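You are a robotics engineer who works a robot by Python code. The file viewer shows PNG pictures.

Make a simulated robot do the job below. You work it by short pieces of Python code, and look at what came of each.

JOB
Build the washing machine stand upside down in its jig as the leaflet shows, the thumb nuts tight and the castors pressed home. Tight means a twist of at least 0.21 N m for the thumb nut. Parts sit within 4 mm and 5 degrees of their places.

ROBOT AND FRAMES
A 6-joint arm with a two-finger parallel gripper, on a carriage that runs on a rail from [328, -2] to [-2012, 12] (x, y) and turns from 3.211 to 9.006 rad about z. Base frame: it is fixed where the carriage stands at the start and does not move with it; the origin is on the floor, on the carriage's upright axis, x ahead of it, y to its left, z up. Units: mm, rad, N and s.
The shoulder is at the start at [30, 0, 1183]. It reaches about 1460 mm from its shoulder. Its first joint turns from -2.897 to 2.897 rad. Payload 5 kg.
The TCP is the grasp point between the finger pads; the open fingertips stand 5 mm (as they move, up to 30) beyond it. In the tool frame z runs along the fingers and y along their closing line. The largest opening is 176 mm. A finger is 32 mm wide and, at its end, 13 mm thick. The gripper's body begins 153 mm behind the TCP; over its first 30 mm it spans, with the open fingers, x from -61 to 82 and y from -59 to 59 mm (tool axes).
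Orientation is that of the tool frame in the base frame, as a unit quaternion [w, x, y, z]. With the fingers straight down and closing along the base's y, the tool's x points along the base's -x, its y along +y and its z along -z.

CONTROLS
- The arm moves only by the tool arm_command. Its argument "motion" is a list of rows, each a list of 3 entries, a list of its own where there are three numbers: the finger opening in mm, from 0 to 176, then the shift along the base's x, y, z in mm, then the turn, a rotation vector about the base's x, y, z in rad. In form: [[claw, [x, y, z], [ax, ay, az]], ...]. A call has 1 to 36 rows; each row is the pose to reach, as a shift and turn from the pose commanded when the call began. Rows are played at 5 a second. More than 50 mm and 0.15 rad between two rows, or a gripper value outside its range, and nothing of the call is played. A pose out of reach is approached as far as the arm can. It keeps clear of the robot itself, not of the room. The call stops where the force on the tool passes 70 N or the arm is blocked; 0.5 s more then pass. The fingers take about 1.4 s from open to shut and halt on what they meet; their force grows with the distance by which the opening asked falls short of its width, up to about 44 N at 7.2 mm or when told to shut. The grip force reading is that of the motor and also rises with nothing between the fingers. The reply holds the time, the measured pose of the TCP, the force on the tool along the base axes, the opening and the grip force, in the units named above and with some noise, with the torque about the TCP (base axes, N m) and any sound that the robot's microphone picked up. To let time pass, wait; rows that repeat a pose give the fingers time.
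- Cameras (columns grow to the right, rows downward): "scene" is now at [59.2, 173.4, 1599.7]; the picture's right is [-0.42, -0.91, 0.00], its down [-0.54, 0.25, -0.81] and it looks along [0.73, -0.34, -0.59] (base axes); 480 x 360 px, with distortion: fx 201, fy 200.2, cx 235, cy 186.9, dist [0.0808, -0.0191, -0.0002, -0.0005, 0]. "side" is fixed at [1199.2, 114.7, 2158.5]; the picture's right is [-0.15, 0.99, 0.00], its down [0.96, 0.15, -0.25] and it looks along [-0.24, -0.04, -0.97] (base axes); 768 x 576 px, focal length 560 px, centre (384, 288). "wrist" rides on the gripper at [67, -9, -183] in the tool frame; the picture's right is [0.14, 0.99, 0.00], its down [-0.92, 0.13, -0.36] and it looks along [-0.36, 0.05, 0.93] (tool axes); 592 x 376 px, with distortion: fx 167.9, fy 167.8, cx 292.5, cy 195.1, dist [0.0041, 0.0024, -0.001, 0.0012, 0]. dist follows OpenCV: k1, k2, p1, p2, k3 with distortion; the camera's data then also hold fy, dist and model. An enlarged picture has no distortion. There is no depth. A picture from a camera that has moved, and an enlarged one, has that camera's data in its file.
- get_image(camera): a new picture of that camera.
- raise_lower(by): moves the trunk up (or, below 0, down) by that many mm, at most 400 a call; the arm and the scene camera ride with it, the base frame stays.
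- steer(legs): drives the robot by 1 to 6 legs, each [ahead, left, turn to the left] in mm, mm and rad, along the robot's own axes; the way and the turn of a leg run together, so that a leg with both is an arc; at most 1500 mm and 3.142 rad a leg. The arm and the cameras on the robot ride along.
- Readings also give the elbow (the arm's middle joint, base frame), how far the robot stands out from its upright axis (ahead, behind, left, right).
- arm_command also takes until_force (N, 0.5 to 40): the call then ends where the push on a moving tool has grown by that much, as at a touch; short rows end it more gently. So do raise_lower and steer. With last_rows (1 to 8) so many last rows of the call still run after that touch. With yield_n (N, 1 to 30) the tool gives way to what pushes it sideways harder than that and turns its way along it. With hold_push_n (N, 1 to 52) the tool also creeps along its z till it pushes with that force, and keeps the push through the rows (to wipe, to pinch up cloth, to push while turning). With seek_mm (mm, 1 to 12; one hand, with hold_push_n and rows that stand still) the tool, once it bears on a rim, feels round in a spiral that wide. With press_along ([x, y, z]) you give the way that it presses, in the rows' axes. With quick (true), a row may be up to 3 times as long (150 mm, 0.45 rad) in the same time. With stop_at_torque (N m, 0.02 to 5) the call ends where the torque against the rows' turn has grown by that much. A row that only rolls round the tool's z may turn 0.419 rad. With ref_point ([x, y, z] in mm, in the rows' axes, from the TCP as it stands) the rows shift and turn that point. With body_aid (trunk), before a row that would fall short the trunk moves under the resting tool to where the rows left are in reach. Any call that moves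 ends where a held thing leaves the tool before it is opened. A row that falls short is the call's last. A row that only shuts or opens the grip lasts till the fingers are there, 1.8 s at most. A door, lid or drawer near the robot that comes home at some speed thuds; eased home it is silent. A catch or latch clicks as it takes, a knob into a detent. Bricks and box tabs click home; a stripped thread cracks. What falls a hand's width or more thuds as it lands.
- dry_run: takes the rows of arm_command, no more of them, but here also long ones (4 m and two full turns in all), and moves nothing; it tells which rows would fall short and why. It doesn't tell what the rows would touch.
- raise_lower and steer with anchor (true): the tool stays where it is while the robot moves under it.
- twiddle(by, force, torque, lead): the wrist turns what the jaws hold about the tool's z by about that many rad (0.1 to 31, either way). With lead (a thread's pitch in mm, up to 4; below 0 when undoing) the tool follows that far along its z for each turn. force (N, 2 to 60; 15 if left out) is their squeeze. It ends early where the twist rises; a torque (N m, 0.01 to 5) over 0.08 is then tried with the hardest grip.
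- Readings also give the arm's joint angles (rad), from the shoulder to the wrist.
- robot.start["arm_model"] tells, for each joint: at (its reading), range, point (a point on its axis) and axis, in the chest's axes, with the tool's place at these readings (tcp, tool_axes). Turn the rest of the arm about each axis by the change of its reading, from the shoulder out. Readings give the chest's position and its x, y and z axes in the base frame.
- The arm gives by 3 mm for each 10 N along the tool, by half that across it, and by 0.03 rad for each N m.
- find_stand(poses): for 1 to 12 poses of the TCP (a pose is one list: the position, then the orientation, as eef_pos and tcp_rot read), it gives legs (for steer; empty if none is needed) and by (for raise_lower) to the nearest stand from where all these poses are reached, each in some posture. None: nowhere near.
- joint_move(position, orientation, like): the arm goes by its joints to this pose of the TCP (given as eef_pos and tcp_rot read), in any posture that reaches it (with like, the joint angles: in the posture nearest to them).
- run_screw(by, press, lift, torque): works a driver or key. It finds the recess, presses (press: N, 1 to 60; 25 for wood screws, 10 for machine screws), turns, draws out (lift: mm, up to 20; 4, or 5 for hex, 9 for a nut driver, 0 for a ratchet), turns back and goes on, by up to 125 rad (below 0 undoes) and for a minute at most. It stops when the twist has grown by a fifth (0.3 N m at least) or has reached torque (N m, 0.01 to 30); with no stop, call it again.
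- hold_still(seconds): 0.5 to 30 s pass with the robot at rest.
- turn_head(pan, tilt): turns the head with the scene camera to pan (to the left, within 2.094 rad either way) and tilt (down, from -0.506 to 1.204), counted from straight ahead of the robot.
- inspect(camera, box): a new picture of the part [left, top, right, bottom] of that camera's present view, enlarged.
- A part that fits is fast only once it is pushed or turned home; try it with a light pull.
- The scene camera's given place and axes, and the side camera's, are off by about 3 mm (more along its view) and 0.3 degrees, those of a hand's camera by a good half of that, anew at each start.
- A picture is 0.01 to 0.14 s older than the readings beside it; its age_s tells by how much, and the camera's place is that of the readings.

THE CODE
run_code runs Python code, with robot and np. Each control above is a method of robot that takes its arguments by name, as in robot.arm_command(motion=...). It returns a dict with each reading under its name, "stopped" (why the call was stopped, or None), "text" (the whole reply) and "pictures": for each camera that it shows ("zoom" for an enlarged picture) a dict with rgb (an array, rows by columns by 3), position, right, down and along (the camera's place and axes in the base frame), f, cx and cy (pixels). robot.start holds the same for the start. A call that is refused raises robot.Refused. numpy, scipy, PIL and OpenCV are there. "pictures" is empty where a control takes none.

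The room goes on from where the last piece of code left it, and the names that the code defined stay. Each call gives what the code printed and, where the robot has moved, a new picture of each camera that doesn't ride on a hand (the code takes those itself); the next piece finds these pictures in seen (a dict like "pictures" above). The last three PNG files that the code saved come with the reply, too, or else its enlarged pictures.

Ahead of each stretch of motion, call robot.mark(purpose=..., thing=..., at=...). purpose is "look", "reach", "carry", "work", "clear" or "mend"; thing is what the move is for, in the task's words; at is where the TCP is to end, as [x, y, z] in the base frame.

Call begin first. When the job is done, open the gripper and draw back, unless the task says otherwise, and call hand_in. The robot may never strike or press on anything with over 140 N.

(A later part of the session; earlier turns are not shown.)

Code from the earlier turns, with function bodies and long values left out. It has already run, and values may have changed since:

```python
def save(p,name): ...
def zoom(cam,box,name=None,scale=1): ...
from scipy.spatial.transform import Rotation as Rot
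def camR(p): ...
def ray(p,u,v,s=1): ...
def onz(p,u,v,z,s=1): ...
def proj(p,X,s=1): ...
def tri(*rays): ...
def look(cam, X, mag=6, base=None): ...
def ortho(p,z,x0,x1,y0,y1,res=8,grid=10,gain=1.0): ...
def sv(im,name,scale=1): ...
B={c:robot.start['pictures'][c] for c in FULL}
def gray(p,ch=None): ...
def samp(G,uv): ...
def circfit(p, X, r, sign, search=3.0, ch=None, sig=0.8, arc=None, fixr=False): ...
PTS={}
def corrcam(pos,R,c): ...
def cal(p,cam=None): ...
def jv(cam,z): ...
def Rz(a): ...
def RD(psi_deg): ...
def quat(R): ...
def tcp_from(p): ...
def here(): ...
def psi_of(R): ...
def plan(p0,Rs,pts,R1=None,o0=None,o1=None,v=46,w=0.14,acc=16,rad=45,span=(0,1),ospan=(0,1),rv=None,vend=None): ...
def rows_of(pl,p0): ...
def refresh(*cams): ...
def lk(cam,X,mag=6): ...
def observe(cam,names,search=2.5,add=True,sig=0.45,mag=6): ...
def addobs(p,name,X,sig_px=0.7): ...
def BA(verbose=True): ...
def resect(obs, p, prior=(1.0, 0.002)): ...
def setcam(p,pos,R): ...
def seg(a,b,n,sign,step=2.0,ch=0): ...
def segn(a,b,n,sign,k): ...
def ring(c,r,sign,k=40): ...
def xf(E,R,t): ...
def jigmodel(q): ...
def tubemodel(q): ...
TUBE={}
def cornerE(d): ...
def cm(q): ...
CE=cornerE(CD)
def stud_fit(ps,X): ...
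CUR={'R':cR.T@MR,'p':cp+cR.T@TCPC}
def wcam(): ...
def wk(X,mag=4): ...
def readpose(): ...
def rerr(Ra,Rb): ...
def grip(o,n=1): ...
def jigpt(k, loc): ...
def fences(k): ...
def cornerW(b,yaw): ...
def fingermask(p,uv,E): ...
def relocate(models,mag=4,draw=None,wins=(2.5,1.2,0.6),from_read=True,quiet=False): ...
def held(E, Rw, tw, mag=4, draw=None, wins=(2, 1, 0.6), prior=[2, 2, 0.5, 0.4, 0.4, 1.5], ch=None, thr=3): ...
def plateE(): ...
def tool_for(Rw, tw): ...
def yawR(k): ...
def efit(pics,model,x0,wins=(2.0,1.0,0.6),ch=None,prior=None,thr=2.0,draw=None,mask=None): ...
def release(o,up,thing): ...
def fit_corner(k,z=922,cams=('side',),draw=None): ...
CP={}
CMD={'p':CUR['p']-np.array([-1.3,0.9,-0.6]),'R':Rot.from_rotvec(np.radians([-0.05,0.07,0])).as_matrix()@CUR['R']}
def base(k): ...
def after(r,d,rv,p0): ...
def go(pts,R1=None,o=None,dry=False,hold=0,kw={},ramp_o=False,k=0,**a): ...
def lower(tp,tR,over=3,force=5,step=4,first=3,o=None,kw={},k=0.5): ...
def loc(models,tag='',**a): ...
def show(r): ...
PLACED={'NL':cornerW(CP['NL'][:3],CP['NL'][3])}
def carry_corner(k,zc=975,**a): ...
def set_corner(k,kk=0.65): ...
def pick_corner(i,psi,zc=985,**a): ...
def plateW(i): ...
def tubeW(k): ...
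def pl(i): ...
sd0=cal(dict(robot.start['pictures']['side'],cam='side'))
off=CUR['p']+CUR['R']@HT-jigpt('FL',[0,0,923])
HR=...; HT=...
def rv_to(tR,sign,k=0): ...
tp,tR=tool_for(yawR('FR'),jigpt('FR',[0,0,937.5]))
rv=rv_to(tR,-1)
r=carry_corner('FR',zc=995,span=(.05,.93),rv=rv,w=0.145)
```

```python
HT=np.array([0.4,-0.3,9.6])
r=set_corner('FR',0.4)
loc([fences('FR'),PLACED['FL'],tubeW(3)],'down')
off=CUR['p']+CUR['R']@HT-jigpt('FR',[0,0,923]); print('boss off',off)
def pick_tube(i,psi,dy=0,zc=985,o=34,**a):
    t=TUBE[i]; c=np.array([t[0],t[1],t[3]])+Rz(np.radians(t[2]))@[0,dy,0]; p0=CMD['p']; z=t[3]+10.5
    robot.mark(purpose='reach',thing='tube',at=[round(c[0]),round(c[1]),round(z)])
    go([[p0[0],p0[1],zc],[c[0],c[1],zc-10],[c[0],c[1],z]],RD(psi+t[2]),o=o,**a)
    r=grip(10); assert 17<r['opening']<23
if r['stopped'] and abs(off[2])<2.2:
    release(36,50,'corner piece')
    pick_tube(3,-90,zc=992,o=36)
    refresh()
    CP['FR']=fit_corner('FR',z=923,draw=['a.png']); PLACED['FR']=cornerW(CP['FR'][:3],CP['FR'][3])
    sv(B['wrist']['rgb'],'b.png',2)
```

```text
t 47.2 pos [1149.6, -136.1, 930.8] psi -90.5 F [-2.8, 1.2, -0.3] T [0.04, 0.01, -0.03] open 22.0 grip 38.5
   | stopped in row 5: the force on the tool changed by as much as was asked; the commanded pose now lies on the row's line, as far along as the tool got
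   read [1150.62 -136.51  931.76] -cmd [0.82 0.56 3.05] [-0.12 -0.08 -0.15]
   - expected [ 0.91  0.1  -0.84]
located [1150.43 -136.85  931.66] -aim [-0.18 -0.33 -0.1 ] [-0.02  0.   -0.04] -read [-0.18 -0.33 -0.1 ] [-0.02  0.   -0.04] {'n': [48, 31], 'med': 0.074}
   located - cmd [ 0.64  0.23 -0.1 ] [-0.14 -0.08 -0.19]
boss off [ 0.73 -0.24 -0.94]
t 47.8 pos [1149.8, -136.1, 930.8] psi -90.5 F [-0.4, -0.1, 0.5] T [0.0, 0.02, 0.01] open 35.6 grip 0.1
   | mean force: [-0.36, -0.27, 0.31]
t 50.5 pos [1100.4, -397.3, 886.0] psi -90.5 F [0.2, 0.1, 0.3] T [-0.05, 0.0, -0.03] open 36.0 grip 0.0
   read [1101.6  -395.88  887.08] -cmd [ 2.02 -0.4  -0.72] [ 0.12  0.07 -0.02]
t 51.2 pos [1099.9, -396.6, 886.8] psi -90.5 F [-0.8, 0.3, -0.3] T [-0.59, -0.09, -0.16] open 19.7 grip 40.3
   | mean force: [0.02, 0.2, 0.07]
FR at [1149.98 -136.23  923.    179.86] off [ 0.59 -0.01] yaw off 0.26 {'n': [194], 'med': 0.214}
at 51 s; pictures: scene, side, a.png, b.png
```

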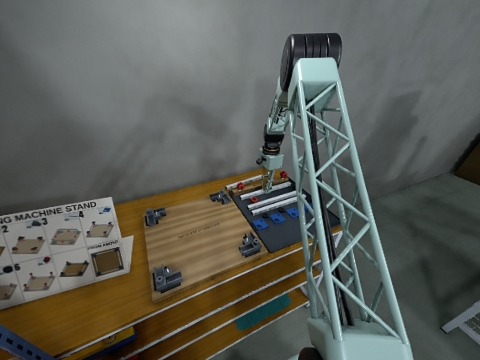

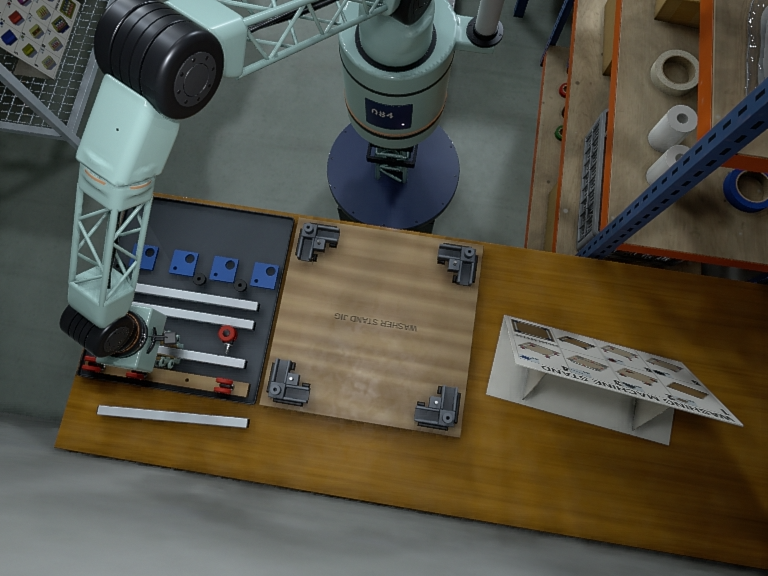

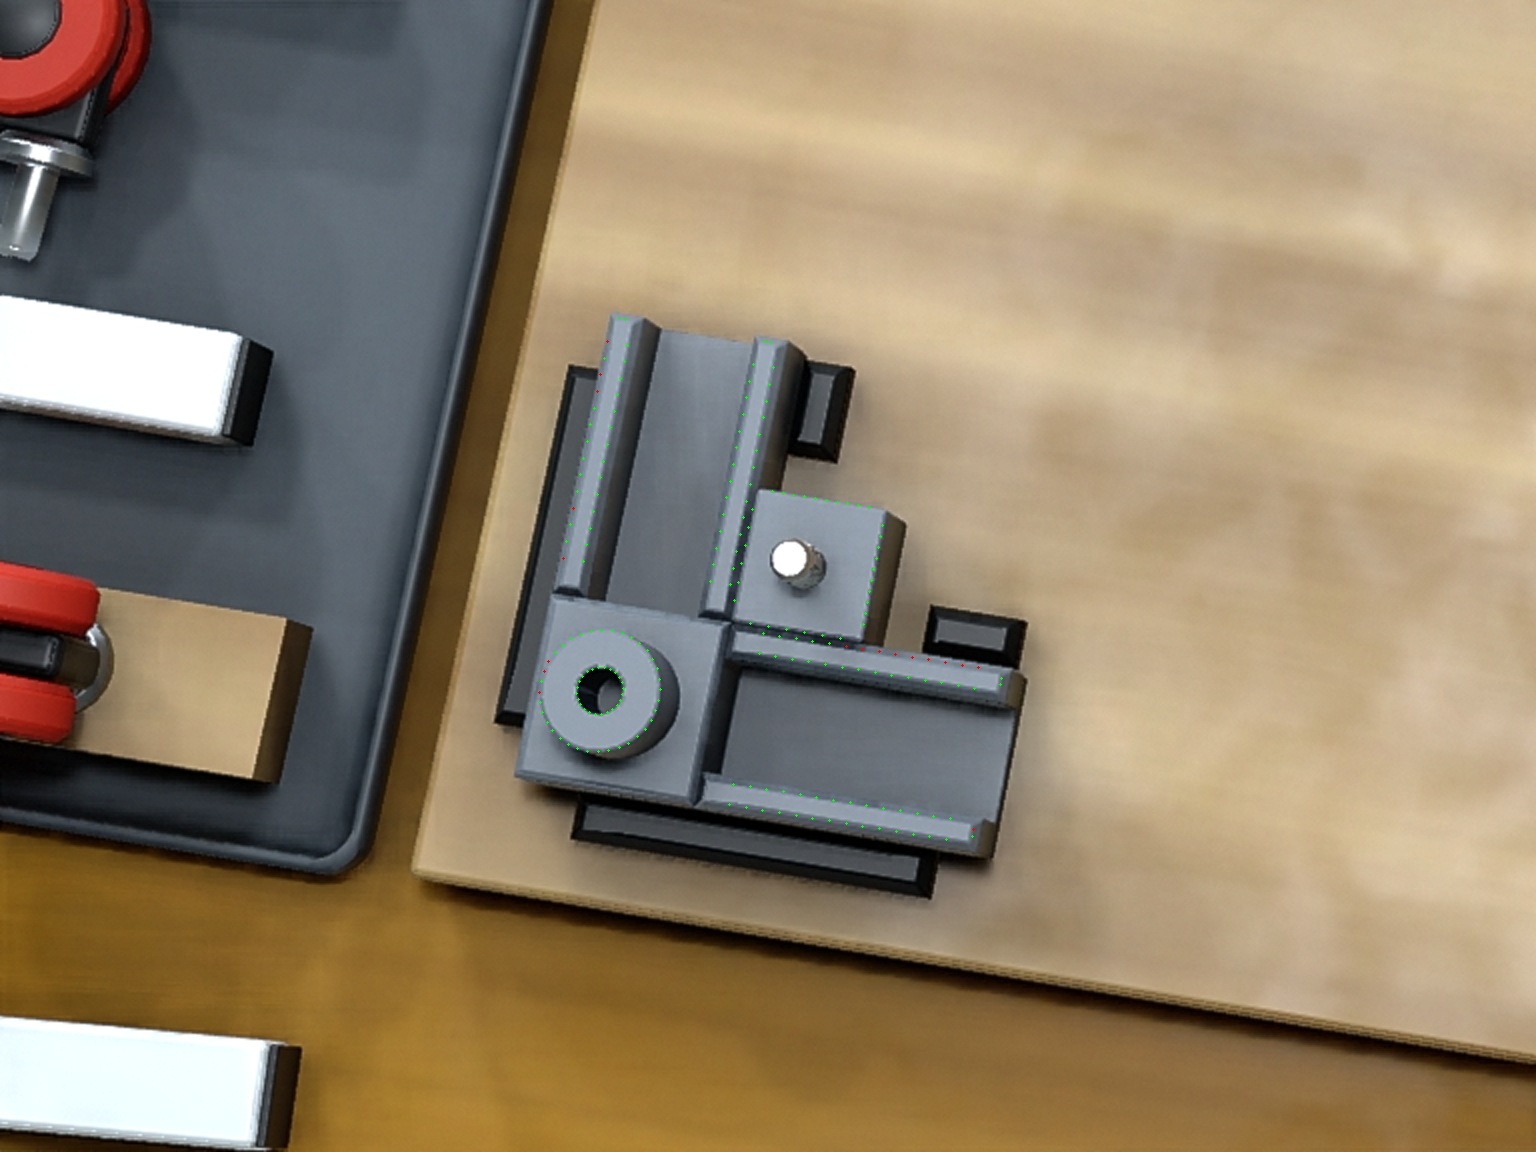

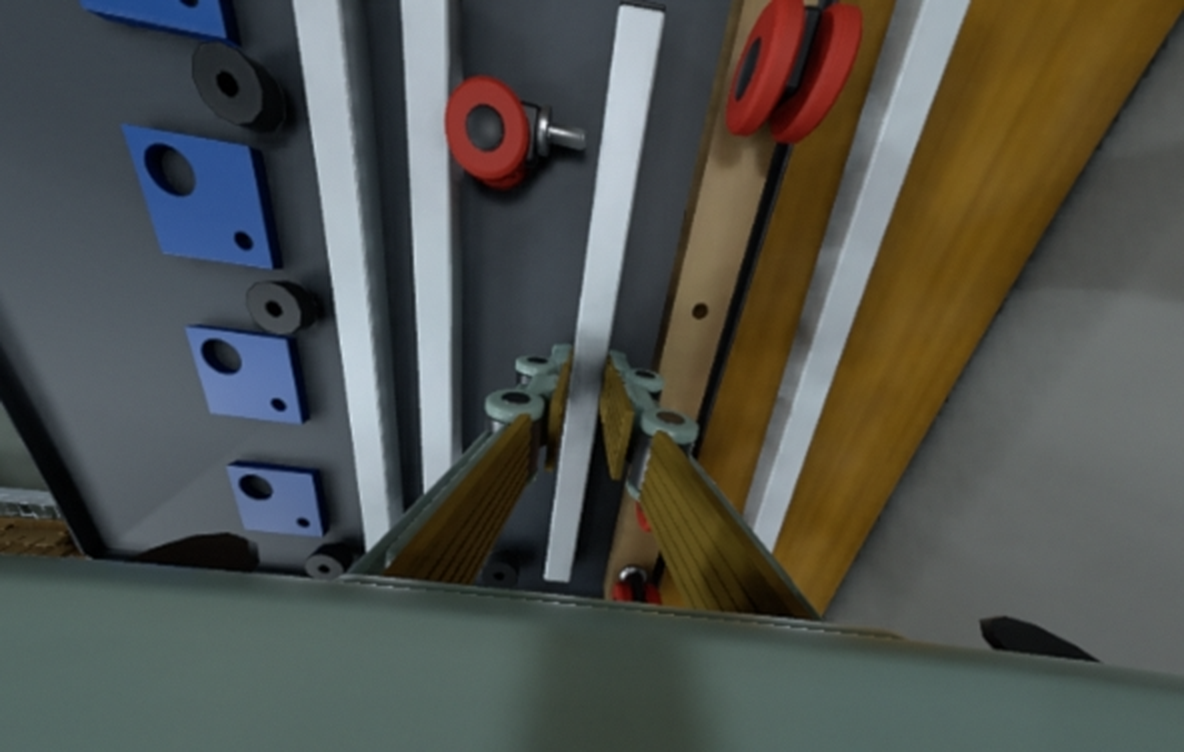

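```python
def tubeE(hl=169.2,hw=9.85): return tubemodel([0,0,0,0,hl,hw])
def rackW(): return ring(PTS['rack'],4.4,1,30)
def held_tube(Rw,tw,prior,draw=None,wins=(3,1.5,.7)):
    E=tubeE(); ps=[wk(tw+Rw@[0,d,0],4) for d in (-150,-60,60,150)]
    mod=lambda q: xf(E,Rot.from_rotvec(np.radians(q[3:])).as_matrix()@Rw,tw+q[:3])
    x,info=efit(ps,mod,np.zeros(6),wins=wins,prior=prior,thr=6,mask=fingermask,draw=draw)
    R=Rot.from_rotvec(np.radians(x[3:])).as_matrix()@Rw; t=tw+x[:3]
    print('tube: change',x,info,'world',t,'axis',R[:,1].round(4).tolist(),'tool',CUR['R'].T@(t-CUR['p']),(CUR['R'].T@R[:,1]).round(4).tolist())
    return CUR['R'].T@R,CUR['R'].T@(t-CUR['p'])
loc([pl(3),pl(2),pl(1),rackW(),ring(PTS['nut4'],4.5,1,20),ring(PTS['nut3'],4.5,1,20)],'pick')
t=TUBE[3]
HR,HT=held_tube(Rz(np.radians(t[2])),np.array([t[0],t[1],t[3]]),[2,1,.5,.02,.02,1],draw=['a.png',None,None,'b.png'])
def side_pose(a,b):
    pa,pb=CP[a][:3],CP[b][:3]; c=(pa+pb)/2; d=(pb-pa); return c,np.degrees(np.arctan2(d[1],d[0])),np.linalg.norm(d)
for s in (('FR','FL'),('NR','NL'),('NR','FR'),('NL','FL')): print(s,side_pose(*s))
```

```text
located [1101.3  -395.49  886.75] -aim [-0.3   0.39 -0.33] [-0.02 -0.06 -0.02] -read [-0.3   0.39 -0.33] [-0.02 -0.06 -0.02] {'n': [56, 73, 63, 30, 47, 77], 'med': 0.238}
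   located - cmd [ 1.72 -0.01 -1.05] [ 0.1   0.01 -0.04]
tube: change [ 1.34 -0.53 -0.74  0.   -0.   -0.05] {'n': [50, 53, 34, 36], 'med': 0.104} world [1100.92 -396.01  876.56] axis [0.008, 1.0, 0.0] tool [-0.54 -0.37 10.18] [1.0, 0.0002, 0.0017]
('FR', 'FL') (array([1151.3 ,   53.76,  923.  ]), np.float64(89.60161893119785), np.float64(379.9937279965105))
('NR', 'NL') (array([770.59,  56.29, 923.02]), np.float64(89.6094548071407), np.float64(381.1508619144267))
('NR', 'FR') (array([ 959.63, -135.26,  923.  ]), np.float64(-0.29330924617365084), np.float64(380.6895783883567))
('NL', 'FL') (array([962.25, 245.3 , 923.02]), np.float64(-0.46745384202203477), np.float64(380.741343663386))
at 51 s; pictures: a.png, b.png
```

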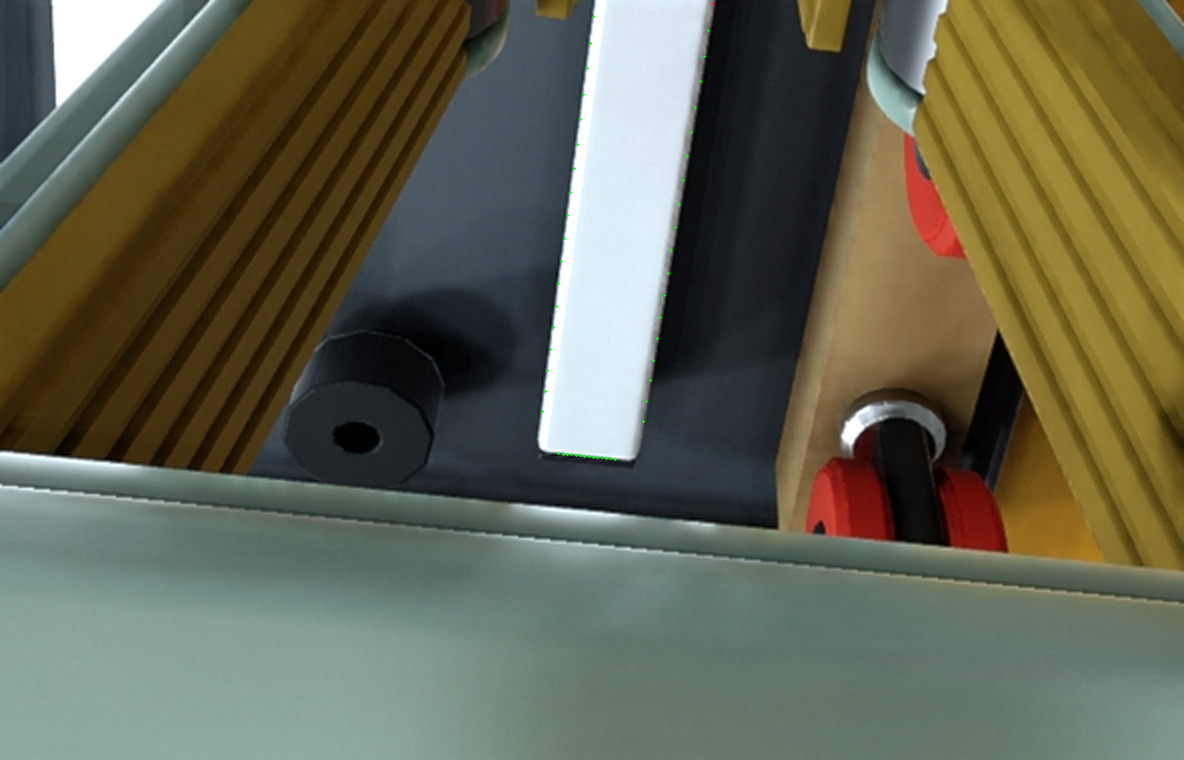

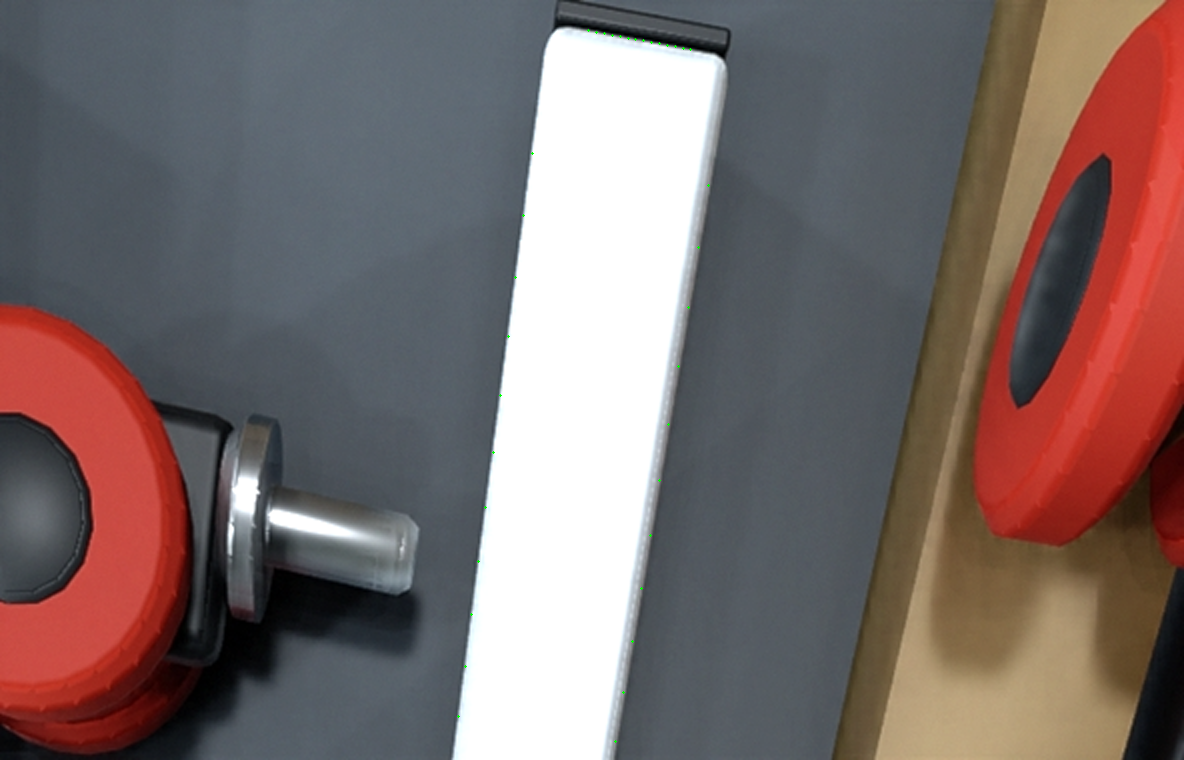

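```python
HT=np.array([-0.3,-0.3,10.0])
def tube_target(a,b,z):
    c,ang,L=side_pose(a,b); cur=np.degrees(np.arctan2(*(CMD['R']@HR)[[1,0],1]))
    return c,ang
def carry_tube(a,b,yaw_nom,zc=992,via=[],**kw):
    c,ang,L=side_pose(a,b); yaw=yaw_nom+((ang-90-yaw_nom+90)%180-90)
    Rw=Rz(np.radians(yaw)); tp,tR=tool_for(Rw,np.array([c[0],c[1],927.0]))
    robot.mark(purpose='carry',thing='tube',at=(tp-[0,0,24]).round().tolist())
    p0=CMD['p']; r=go([[p0[0],p0[1],zc]]+via+[[tp[0],tp[1],zc],tp],tR,**kw)
    return Rw,np.array([c[0],c[1],902.5])
Rw,cw=carry_tube('FR','FL',0,span=(.15,.85))
loc([PLACED['FR'],PLACED['FL'],fences('FR'),fences('FL')],'hover',draw=['a.png','b.png'])
h=held_tube(CUR['R']@HR,CUR['p']+CUR['R']@HT,[1,1,.3,.5,.02,1]); print('target',cw,Rw[:,1].round(4).tolist())
sv(B['wrist']['rgb'],'c.png',2)
```

```text
t 54.9 pos [1151.8, 54.1, 935.7] psi -90.5 F [0.4, -0.6, -2.3] T [0.03, -0.02, 0.0] open 19.7 grip 40.0
   read [1152.26   54.15  936.66] -cmd [ 0.66  0.11 -0.34] [ 0.14  0.01 -0.15]
located [1152.68   53.87  936.14] -aim [ 0.41 -0.27 -0.52] [-0.11  0.07  0.07] -read [ 0.41 -0.27 -0.52] [-0.11  0.07  0.07] {'n': [157, 139, 155, 139], 'med': 0.198}
   located - cmd [ 1.07 -0.17 -0.86] [ 0.03  0.08 -0.08]
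tube: change [-0.08 -0.91  0.13  0.32 -0.   -0.06] {'n': [50, 49, 33, 36], 'med': 0.111} world [1152.27   52.69  926.27] axis [0.0094, 0.9999, 0.006] tool [-1.21 -0.38  9.87] [1.0, 0.0012, -0.0038]
target [1151.3    53.76  902.5 ] [0.007, 1.0, 0.0]
at 55 s; pictures: scene, side, a.png, b.png, c.png
```

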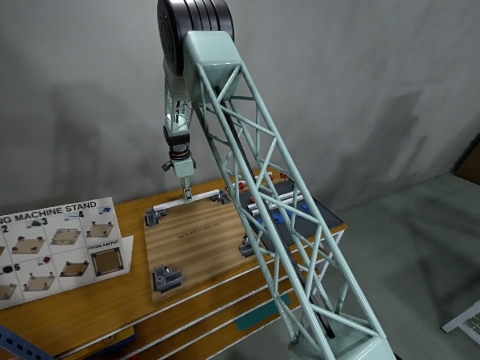

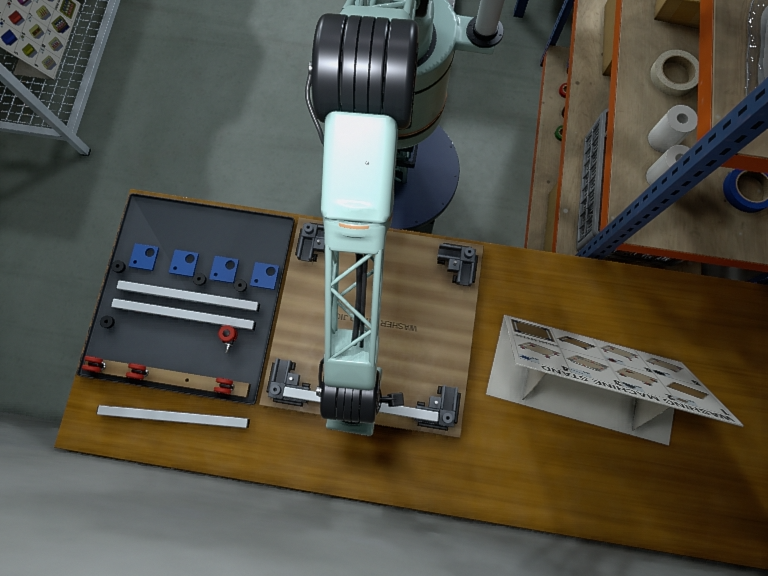

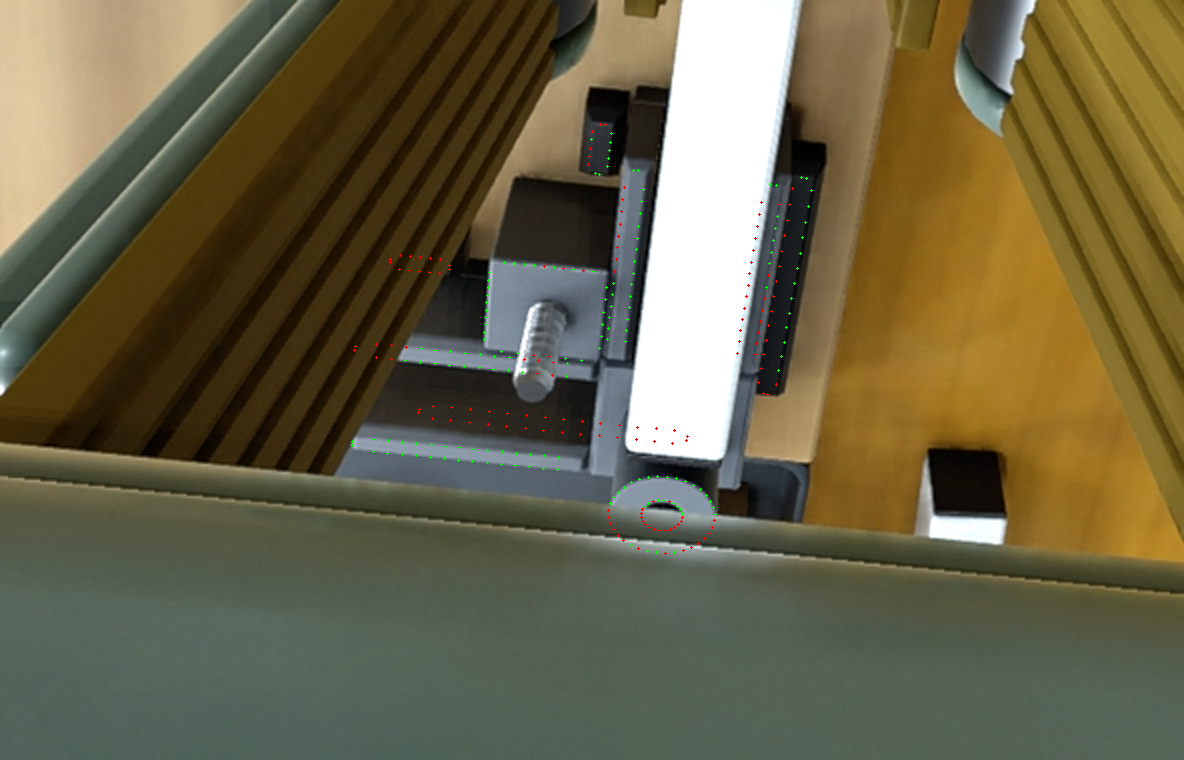

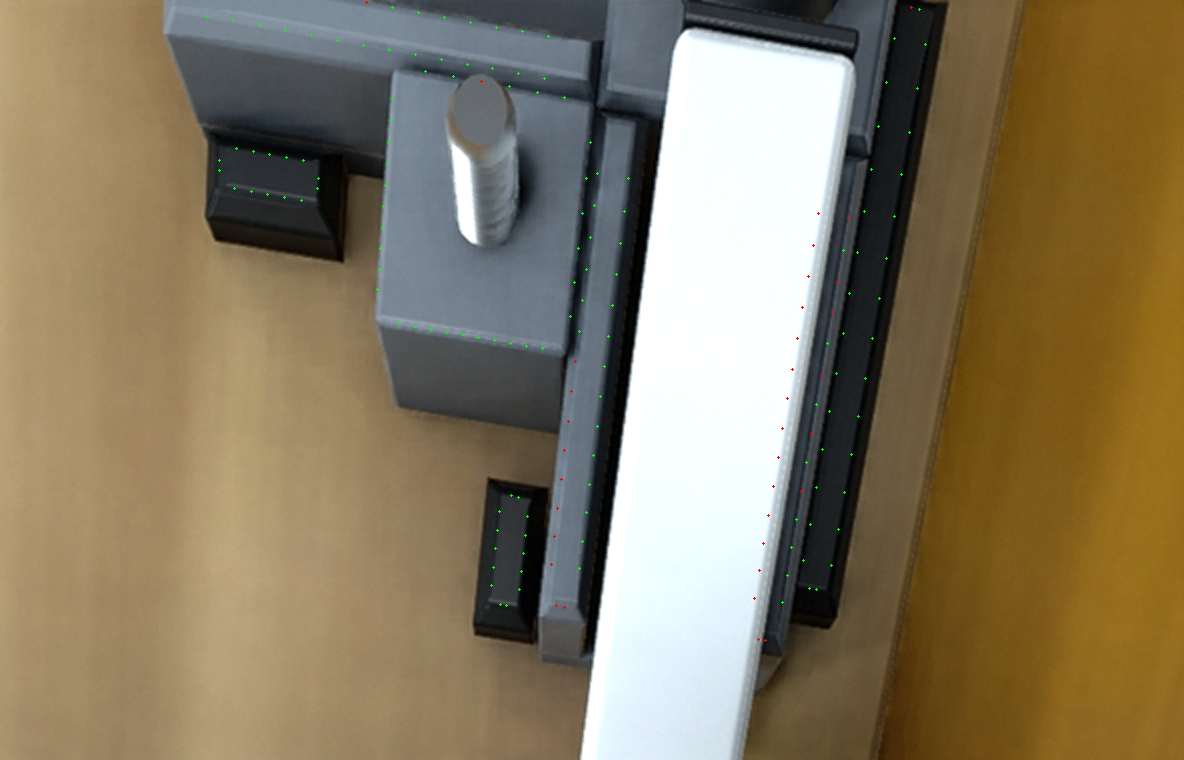

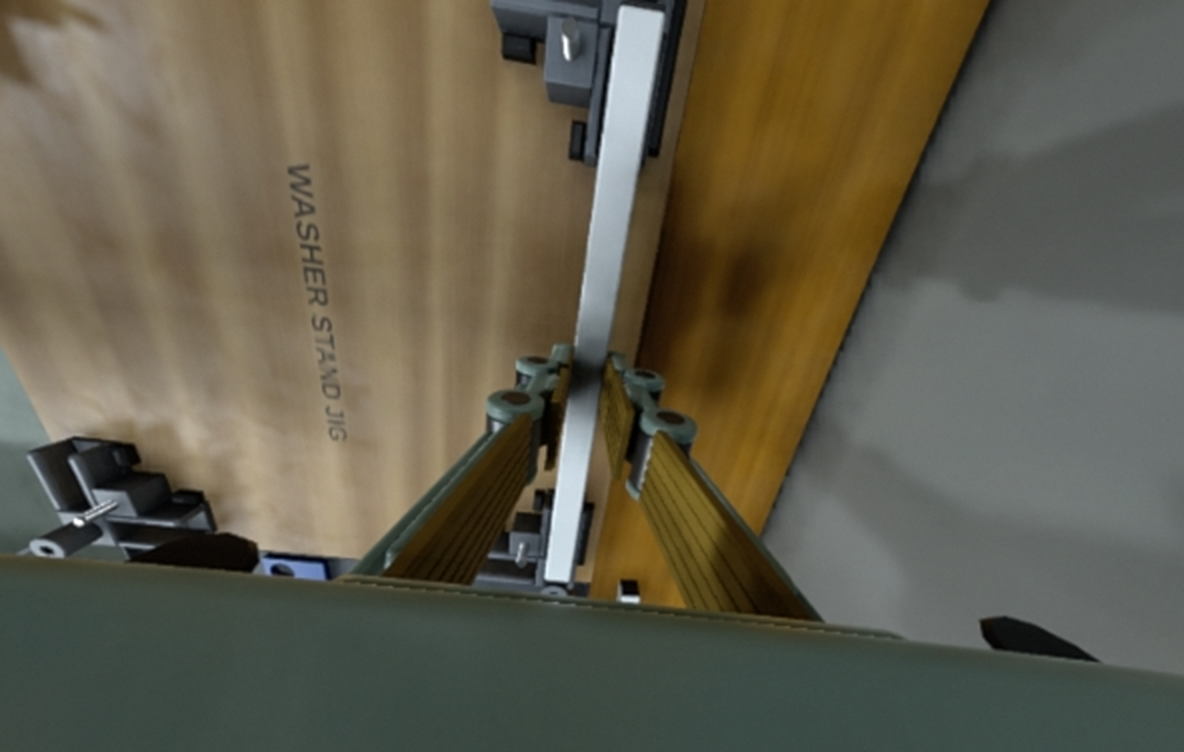

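```python
def set_tube(Rw,cw,k=0.65):
    tp,tR=tool_for(Rw,cw); r=lower(tp,tR,k=k,over=4,force=6,step=5); return r
HT=np.array([-0.6,-0.35,10.0])
r=set_tube(Rw,cw,0.7)
loc([PLACED['FR'],PLACED['FL'],fences('FR'),fences('FL')],'down',draw=['a.png','b.png'])
h=held_tube(CUR['R']@HR,CUR['p']+CUR['R']@HT,[1,1,.3,.5,.02,1]); print('target',cw)
```

```text
t 56.8 pos [1149.6, 51.6, 912.3] psi -90.5 F [0.1, 0.6, -1.3] T [0.0, 0.0, 0.01] open 19.7 grip 40.2
   | stopped in row 6: the force on the tool changed by as much as was asked; the commanded pose now lies on the row's line, as far along as the tool got
   read [1151.13   52.47  913.  ] -cmd [ 0.23 -1.99  3.89] [-0.09  0.18 -0.11]
   - expected [-0.52 -1.87  0.49]
located [1151.49   52.75  912.33] -aim [ 0.36  0.29 -0.66] [ 0.05 -0.06  0.02] -read [ 0.36  0.29 -0.66] [ 0.05 -0.06  0.02] {'n': [121, 124], 'med': 0.209}
   located - cmd [ 0.59 -1.7  -0.66] [-0.04  0.12 -0.08]
tube: change [-0.03 -0.39  0.01  0.19 -0.   -0.03] {'n': [50, 45, 31, 36], 'med': 0.081} world [1151.1    51.78  902.35] axis [0.008, 1.0, 0.0024] tool [-0.99 -0.37  9.99] [1.0, 0.0007, -0.0017]
target [1151.3    53.76  902.5 ]
at 57 s; pictures: scene, side, a.png, b.png
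```

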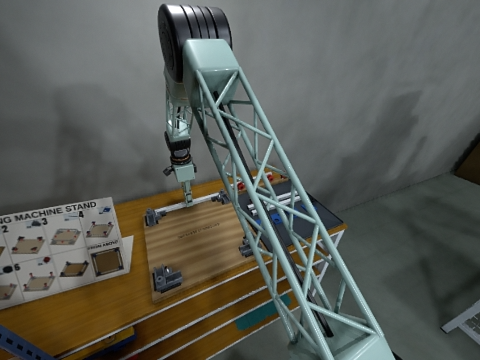

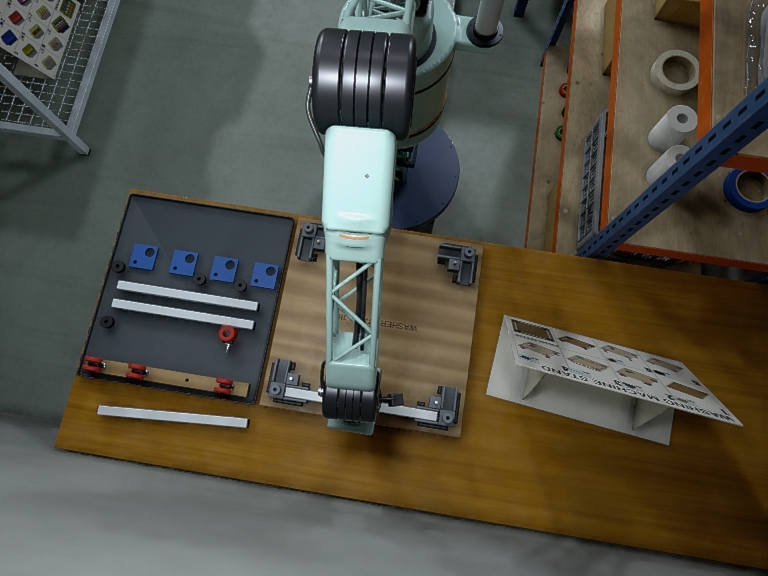

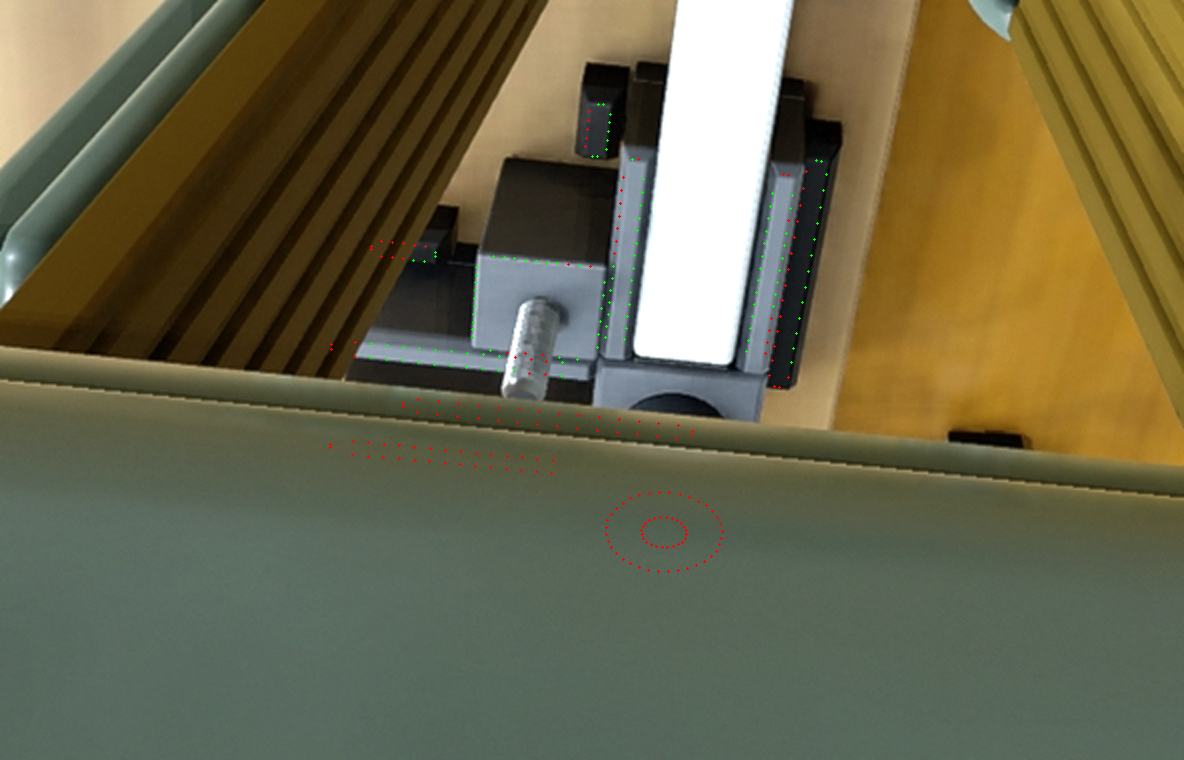

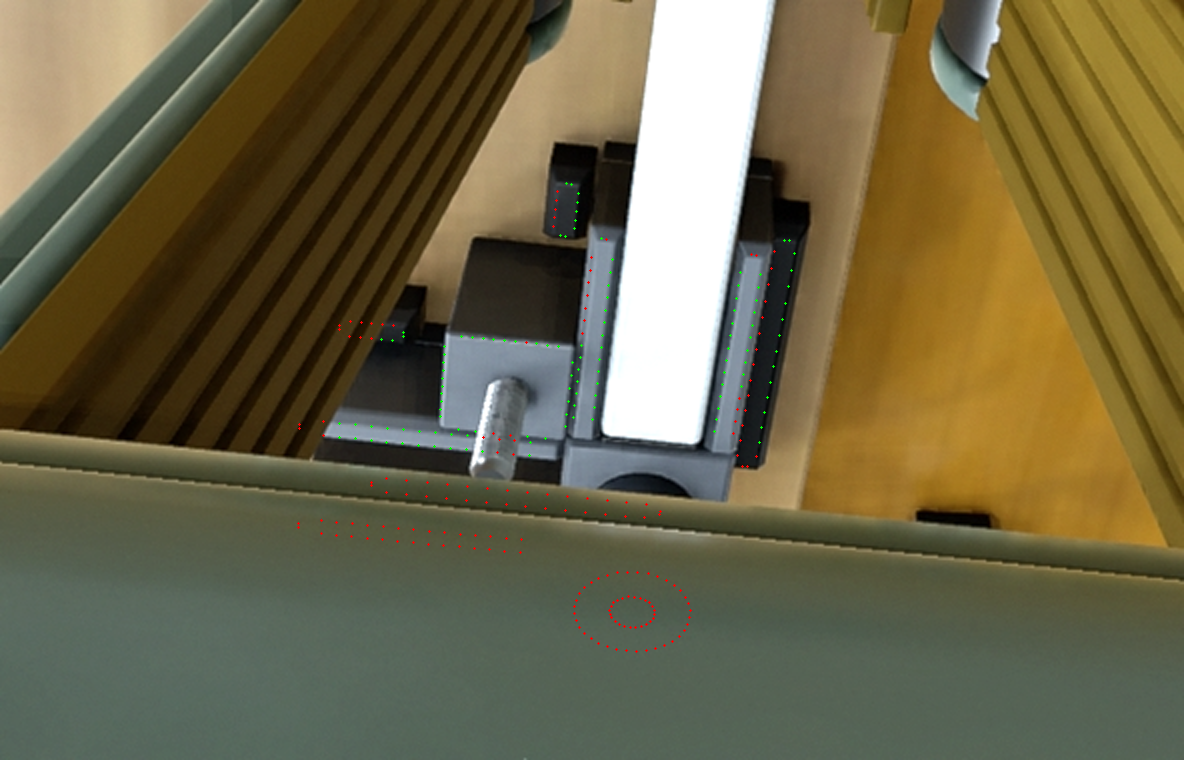

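```python
refresh()
def tubeends(q):
    cx,cy,yaw,z,hl=q; hw=9.85
    E=np.vstack([segn([hw,-hl+8,0],[hw,hl-8,0],[1,0,0],-1,40),segn([-6,hl,0],[6,hl,0],[0,1,0],-1,14),segn([-6,-hl,0],[6,-hl,0],[0,-1,0],-1,14)])
    return xf(E,Rz(np.radians(yaw)),[cx,cy,z])
for k in (4,2,1):
    g=TUBE[k]; ps=[lk('side',[g[0],g[1]+d,877],5) for d in (-110,110)]+[lk('scene',[g[0],g[1]+d,877],6) for d in (-110,110)]
    x,info=efit(ps,tubeends,[g[0],g[1],g[2],g[3]-(1.5 if k==4 else 0),169.2],wins=(2,1.2,0.8),prior=[9,9,3,5,3],thr=8,draw=[None,None,'a.png','b.png'] if k==4 else None); print(k,x,info)
    if k==4: T4=x
```

```text
4 [1241.82 -363.27    3.76  871.2   169.39] {'n': [42, 42, 27, 28], 'med': 0.109}
2 [1009.55 -395.43   -0.39  876.    169.31] {'n': [43, 42, 15, 31], 'med': 0.11}
1 [ 964.51 -395.06   -0.4   876.03  169.35] {'n': [43, 43, 15, 31], 'med': 0.127}
at 57 s; pictures: a.png, b.png
```

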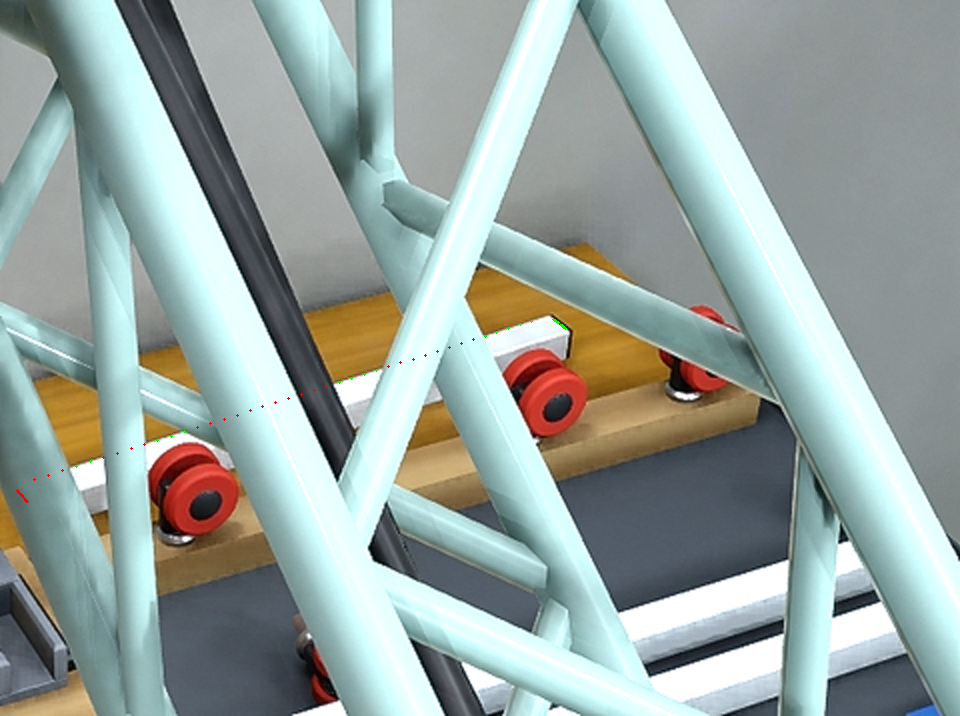

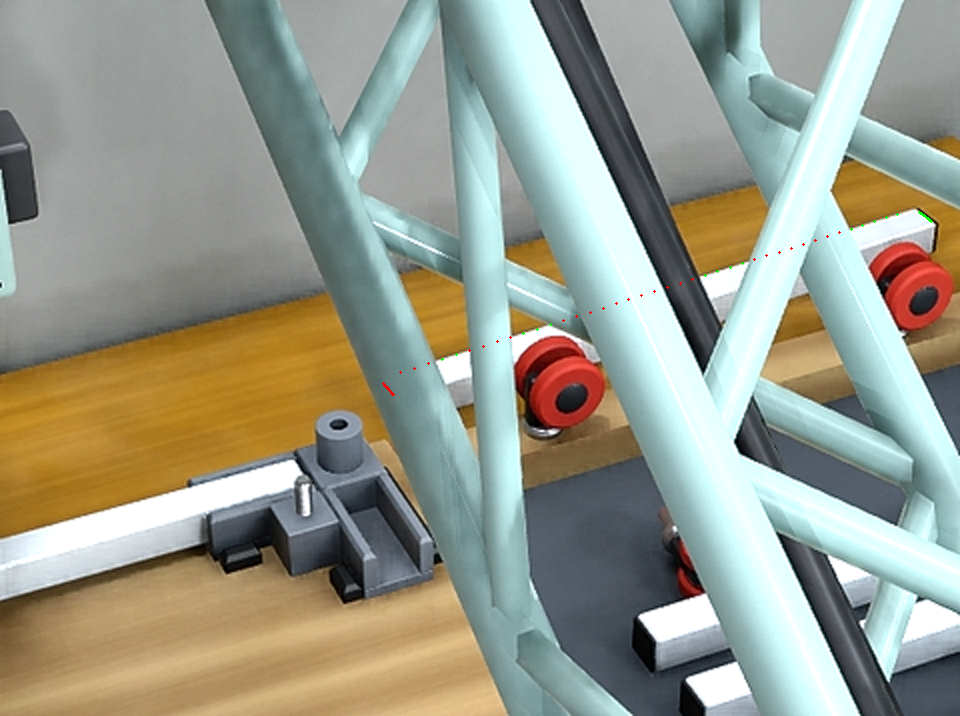

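```python
print('bench back edge',onz(sd0,55,448,852),onz(sd0,300,490,852))
TUBE[4]=np.array([1241.8,-363.0,3.77,872.0,169.2,9.85])
for k in (1,2): TUBE[k][3]=876.7; TUBE[k][1]-=0.25; TUBE[k][0]-=0.1
release(36,50,'tube')
pick_tube(4,-90,zc=995,o=36,span=(.15,.85))
refresh()
def fit_tube(a,b,draw=None,z=902.5):
    c,ang,L=side_pose(a,b); Rw=Rz(np.radians(ang-90)); ps=[lk('side',np.array([c[0],c[1],z])+Rw@[0,d,0],5) for d in (-110,110)]
    x,info=efit(ps,tubemodel,[c[0],c[1],ang-90,z,169.2,9.85],wins=(3.2,1.5,0.8),prior=[9,9,3,.01,.5,.5],thr=8,draw=draw,mask=fingermask)
    print('tube',a,b,x,'off (across,along)',(Rw.T@[x[0]-c[0],x[1]-c[1],0])[:2],info); return x
TP={}
TP['F']=fit_tube('FR','FL',draw=['a.png','b.png'])
sv(B['wrist']['rgb'],'c.png',2)
```

```text
bench back edge [1349.75 -613.95  852.  ] [1353.55  -52.1   852.  ]
t 57.3 pos [1149.7, 51.6, 912.5] psi -90.5 F [0.1, 0.6, -0.2] T [-0.03, -0.03, 0.0] open 36.5 grip 0.1
   | mean force: [0.09, -0.26, -0.36]
t 60.7 pos [1243.2, -364.3, 882.5] psi -86.4 F [-0.1, -0.1, 0.2] T [0.04, -0.04, 0.0] open 36.1 grip 0.0
   read [1243.5  -363.79  883.43] -cmd [ 1.7  -0.79  0.93] [-0.04 -0.07 -0.09]
t 61.5 pos [1243.2, -364.0, 882.8] psi -86.4 F [0.3, -0.3, -0.4] T [-0.25, -0.04, -0.07] open 19.8 grip 39.4
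   | mean force: [-0.04, -0.21, 0.34]
tube FR FL [1151.49   52.44   -0.59  902.5   169.17   10.19] off (across,along) [ 0.2  -1.32] {'n': [96, 89], 'med': 0.068}
at 62 s; pictures: scene, side, a.png, b.png, c.png
```

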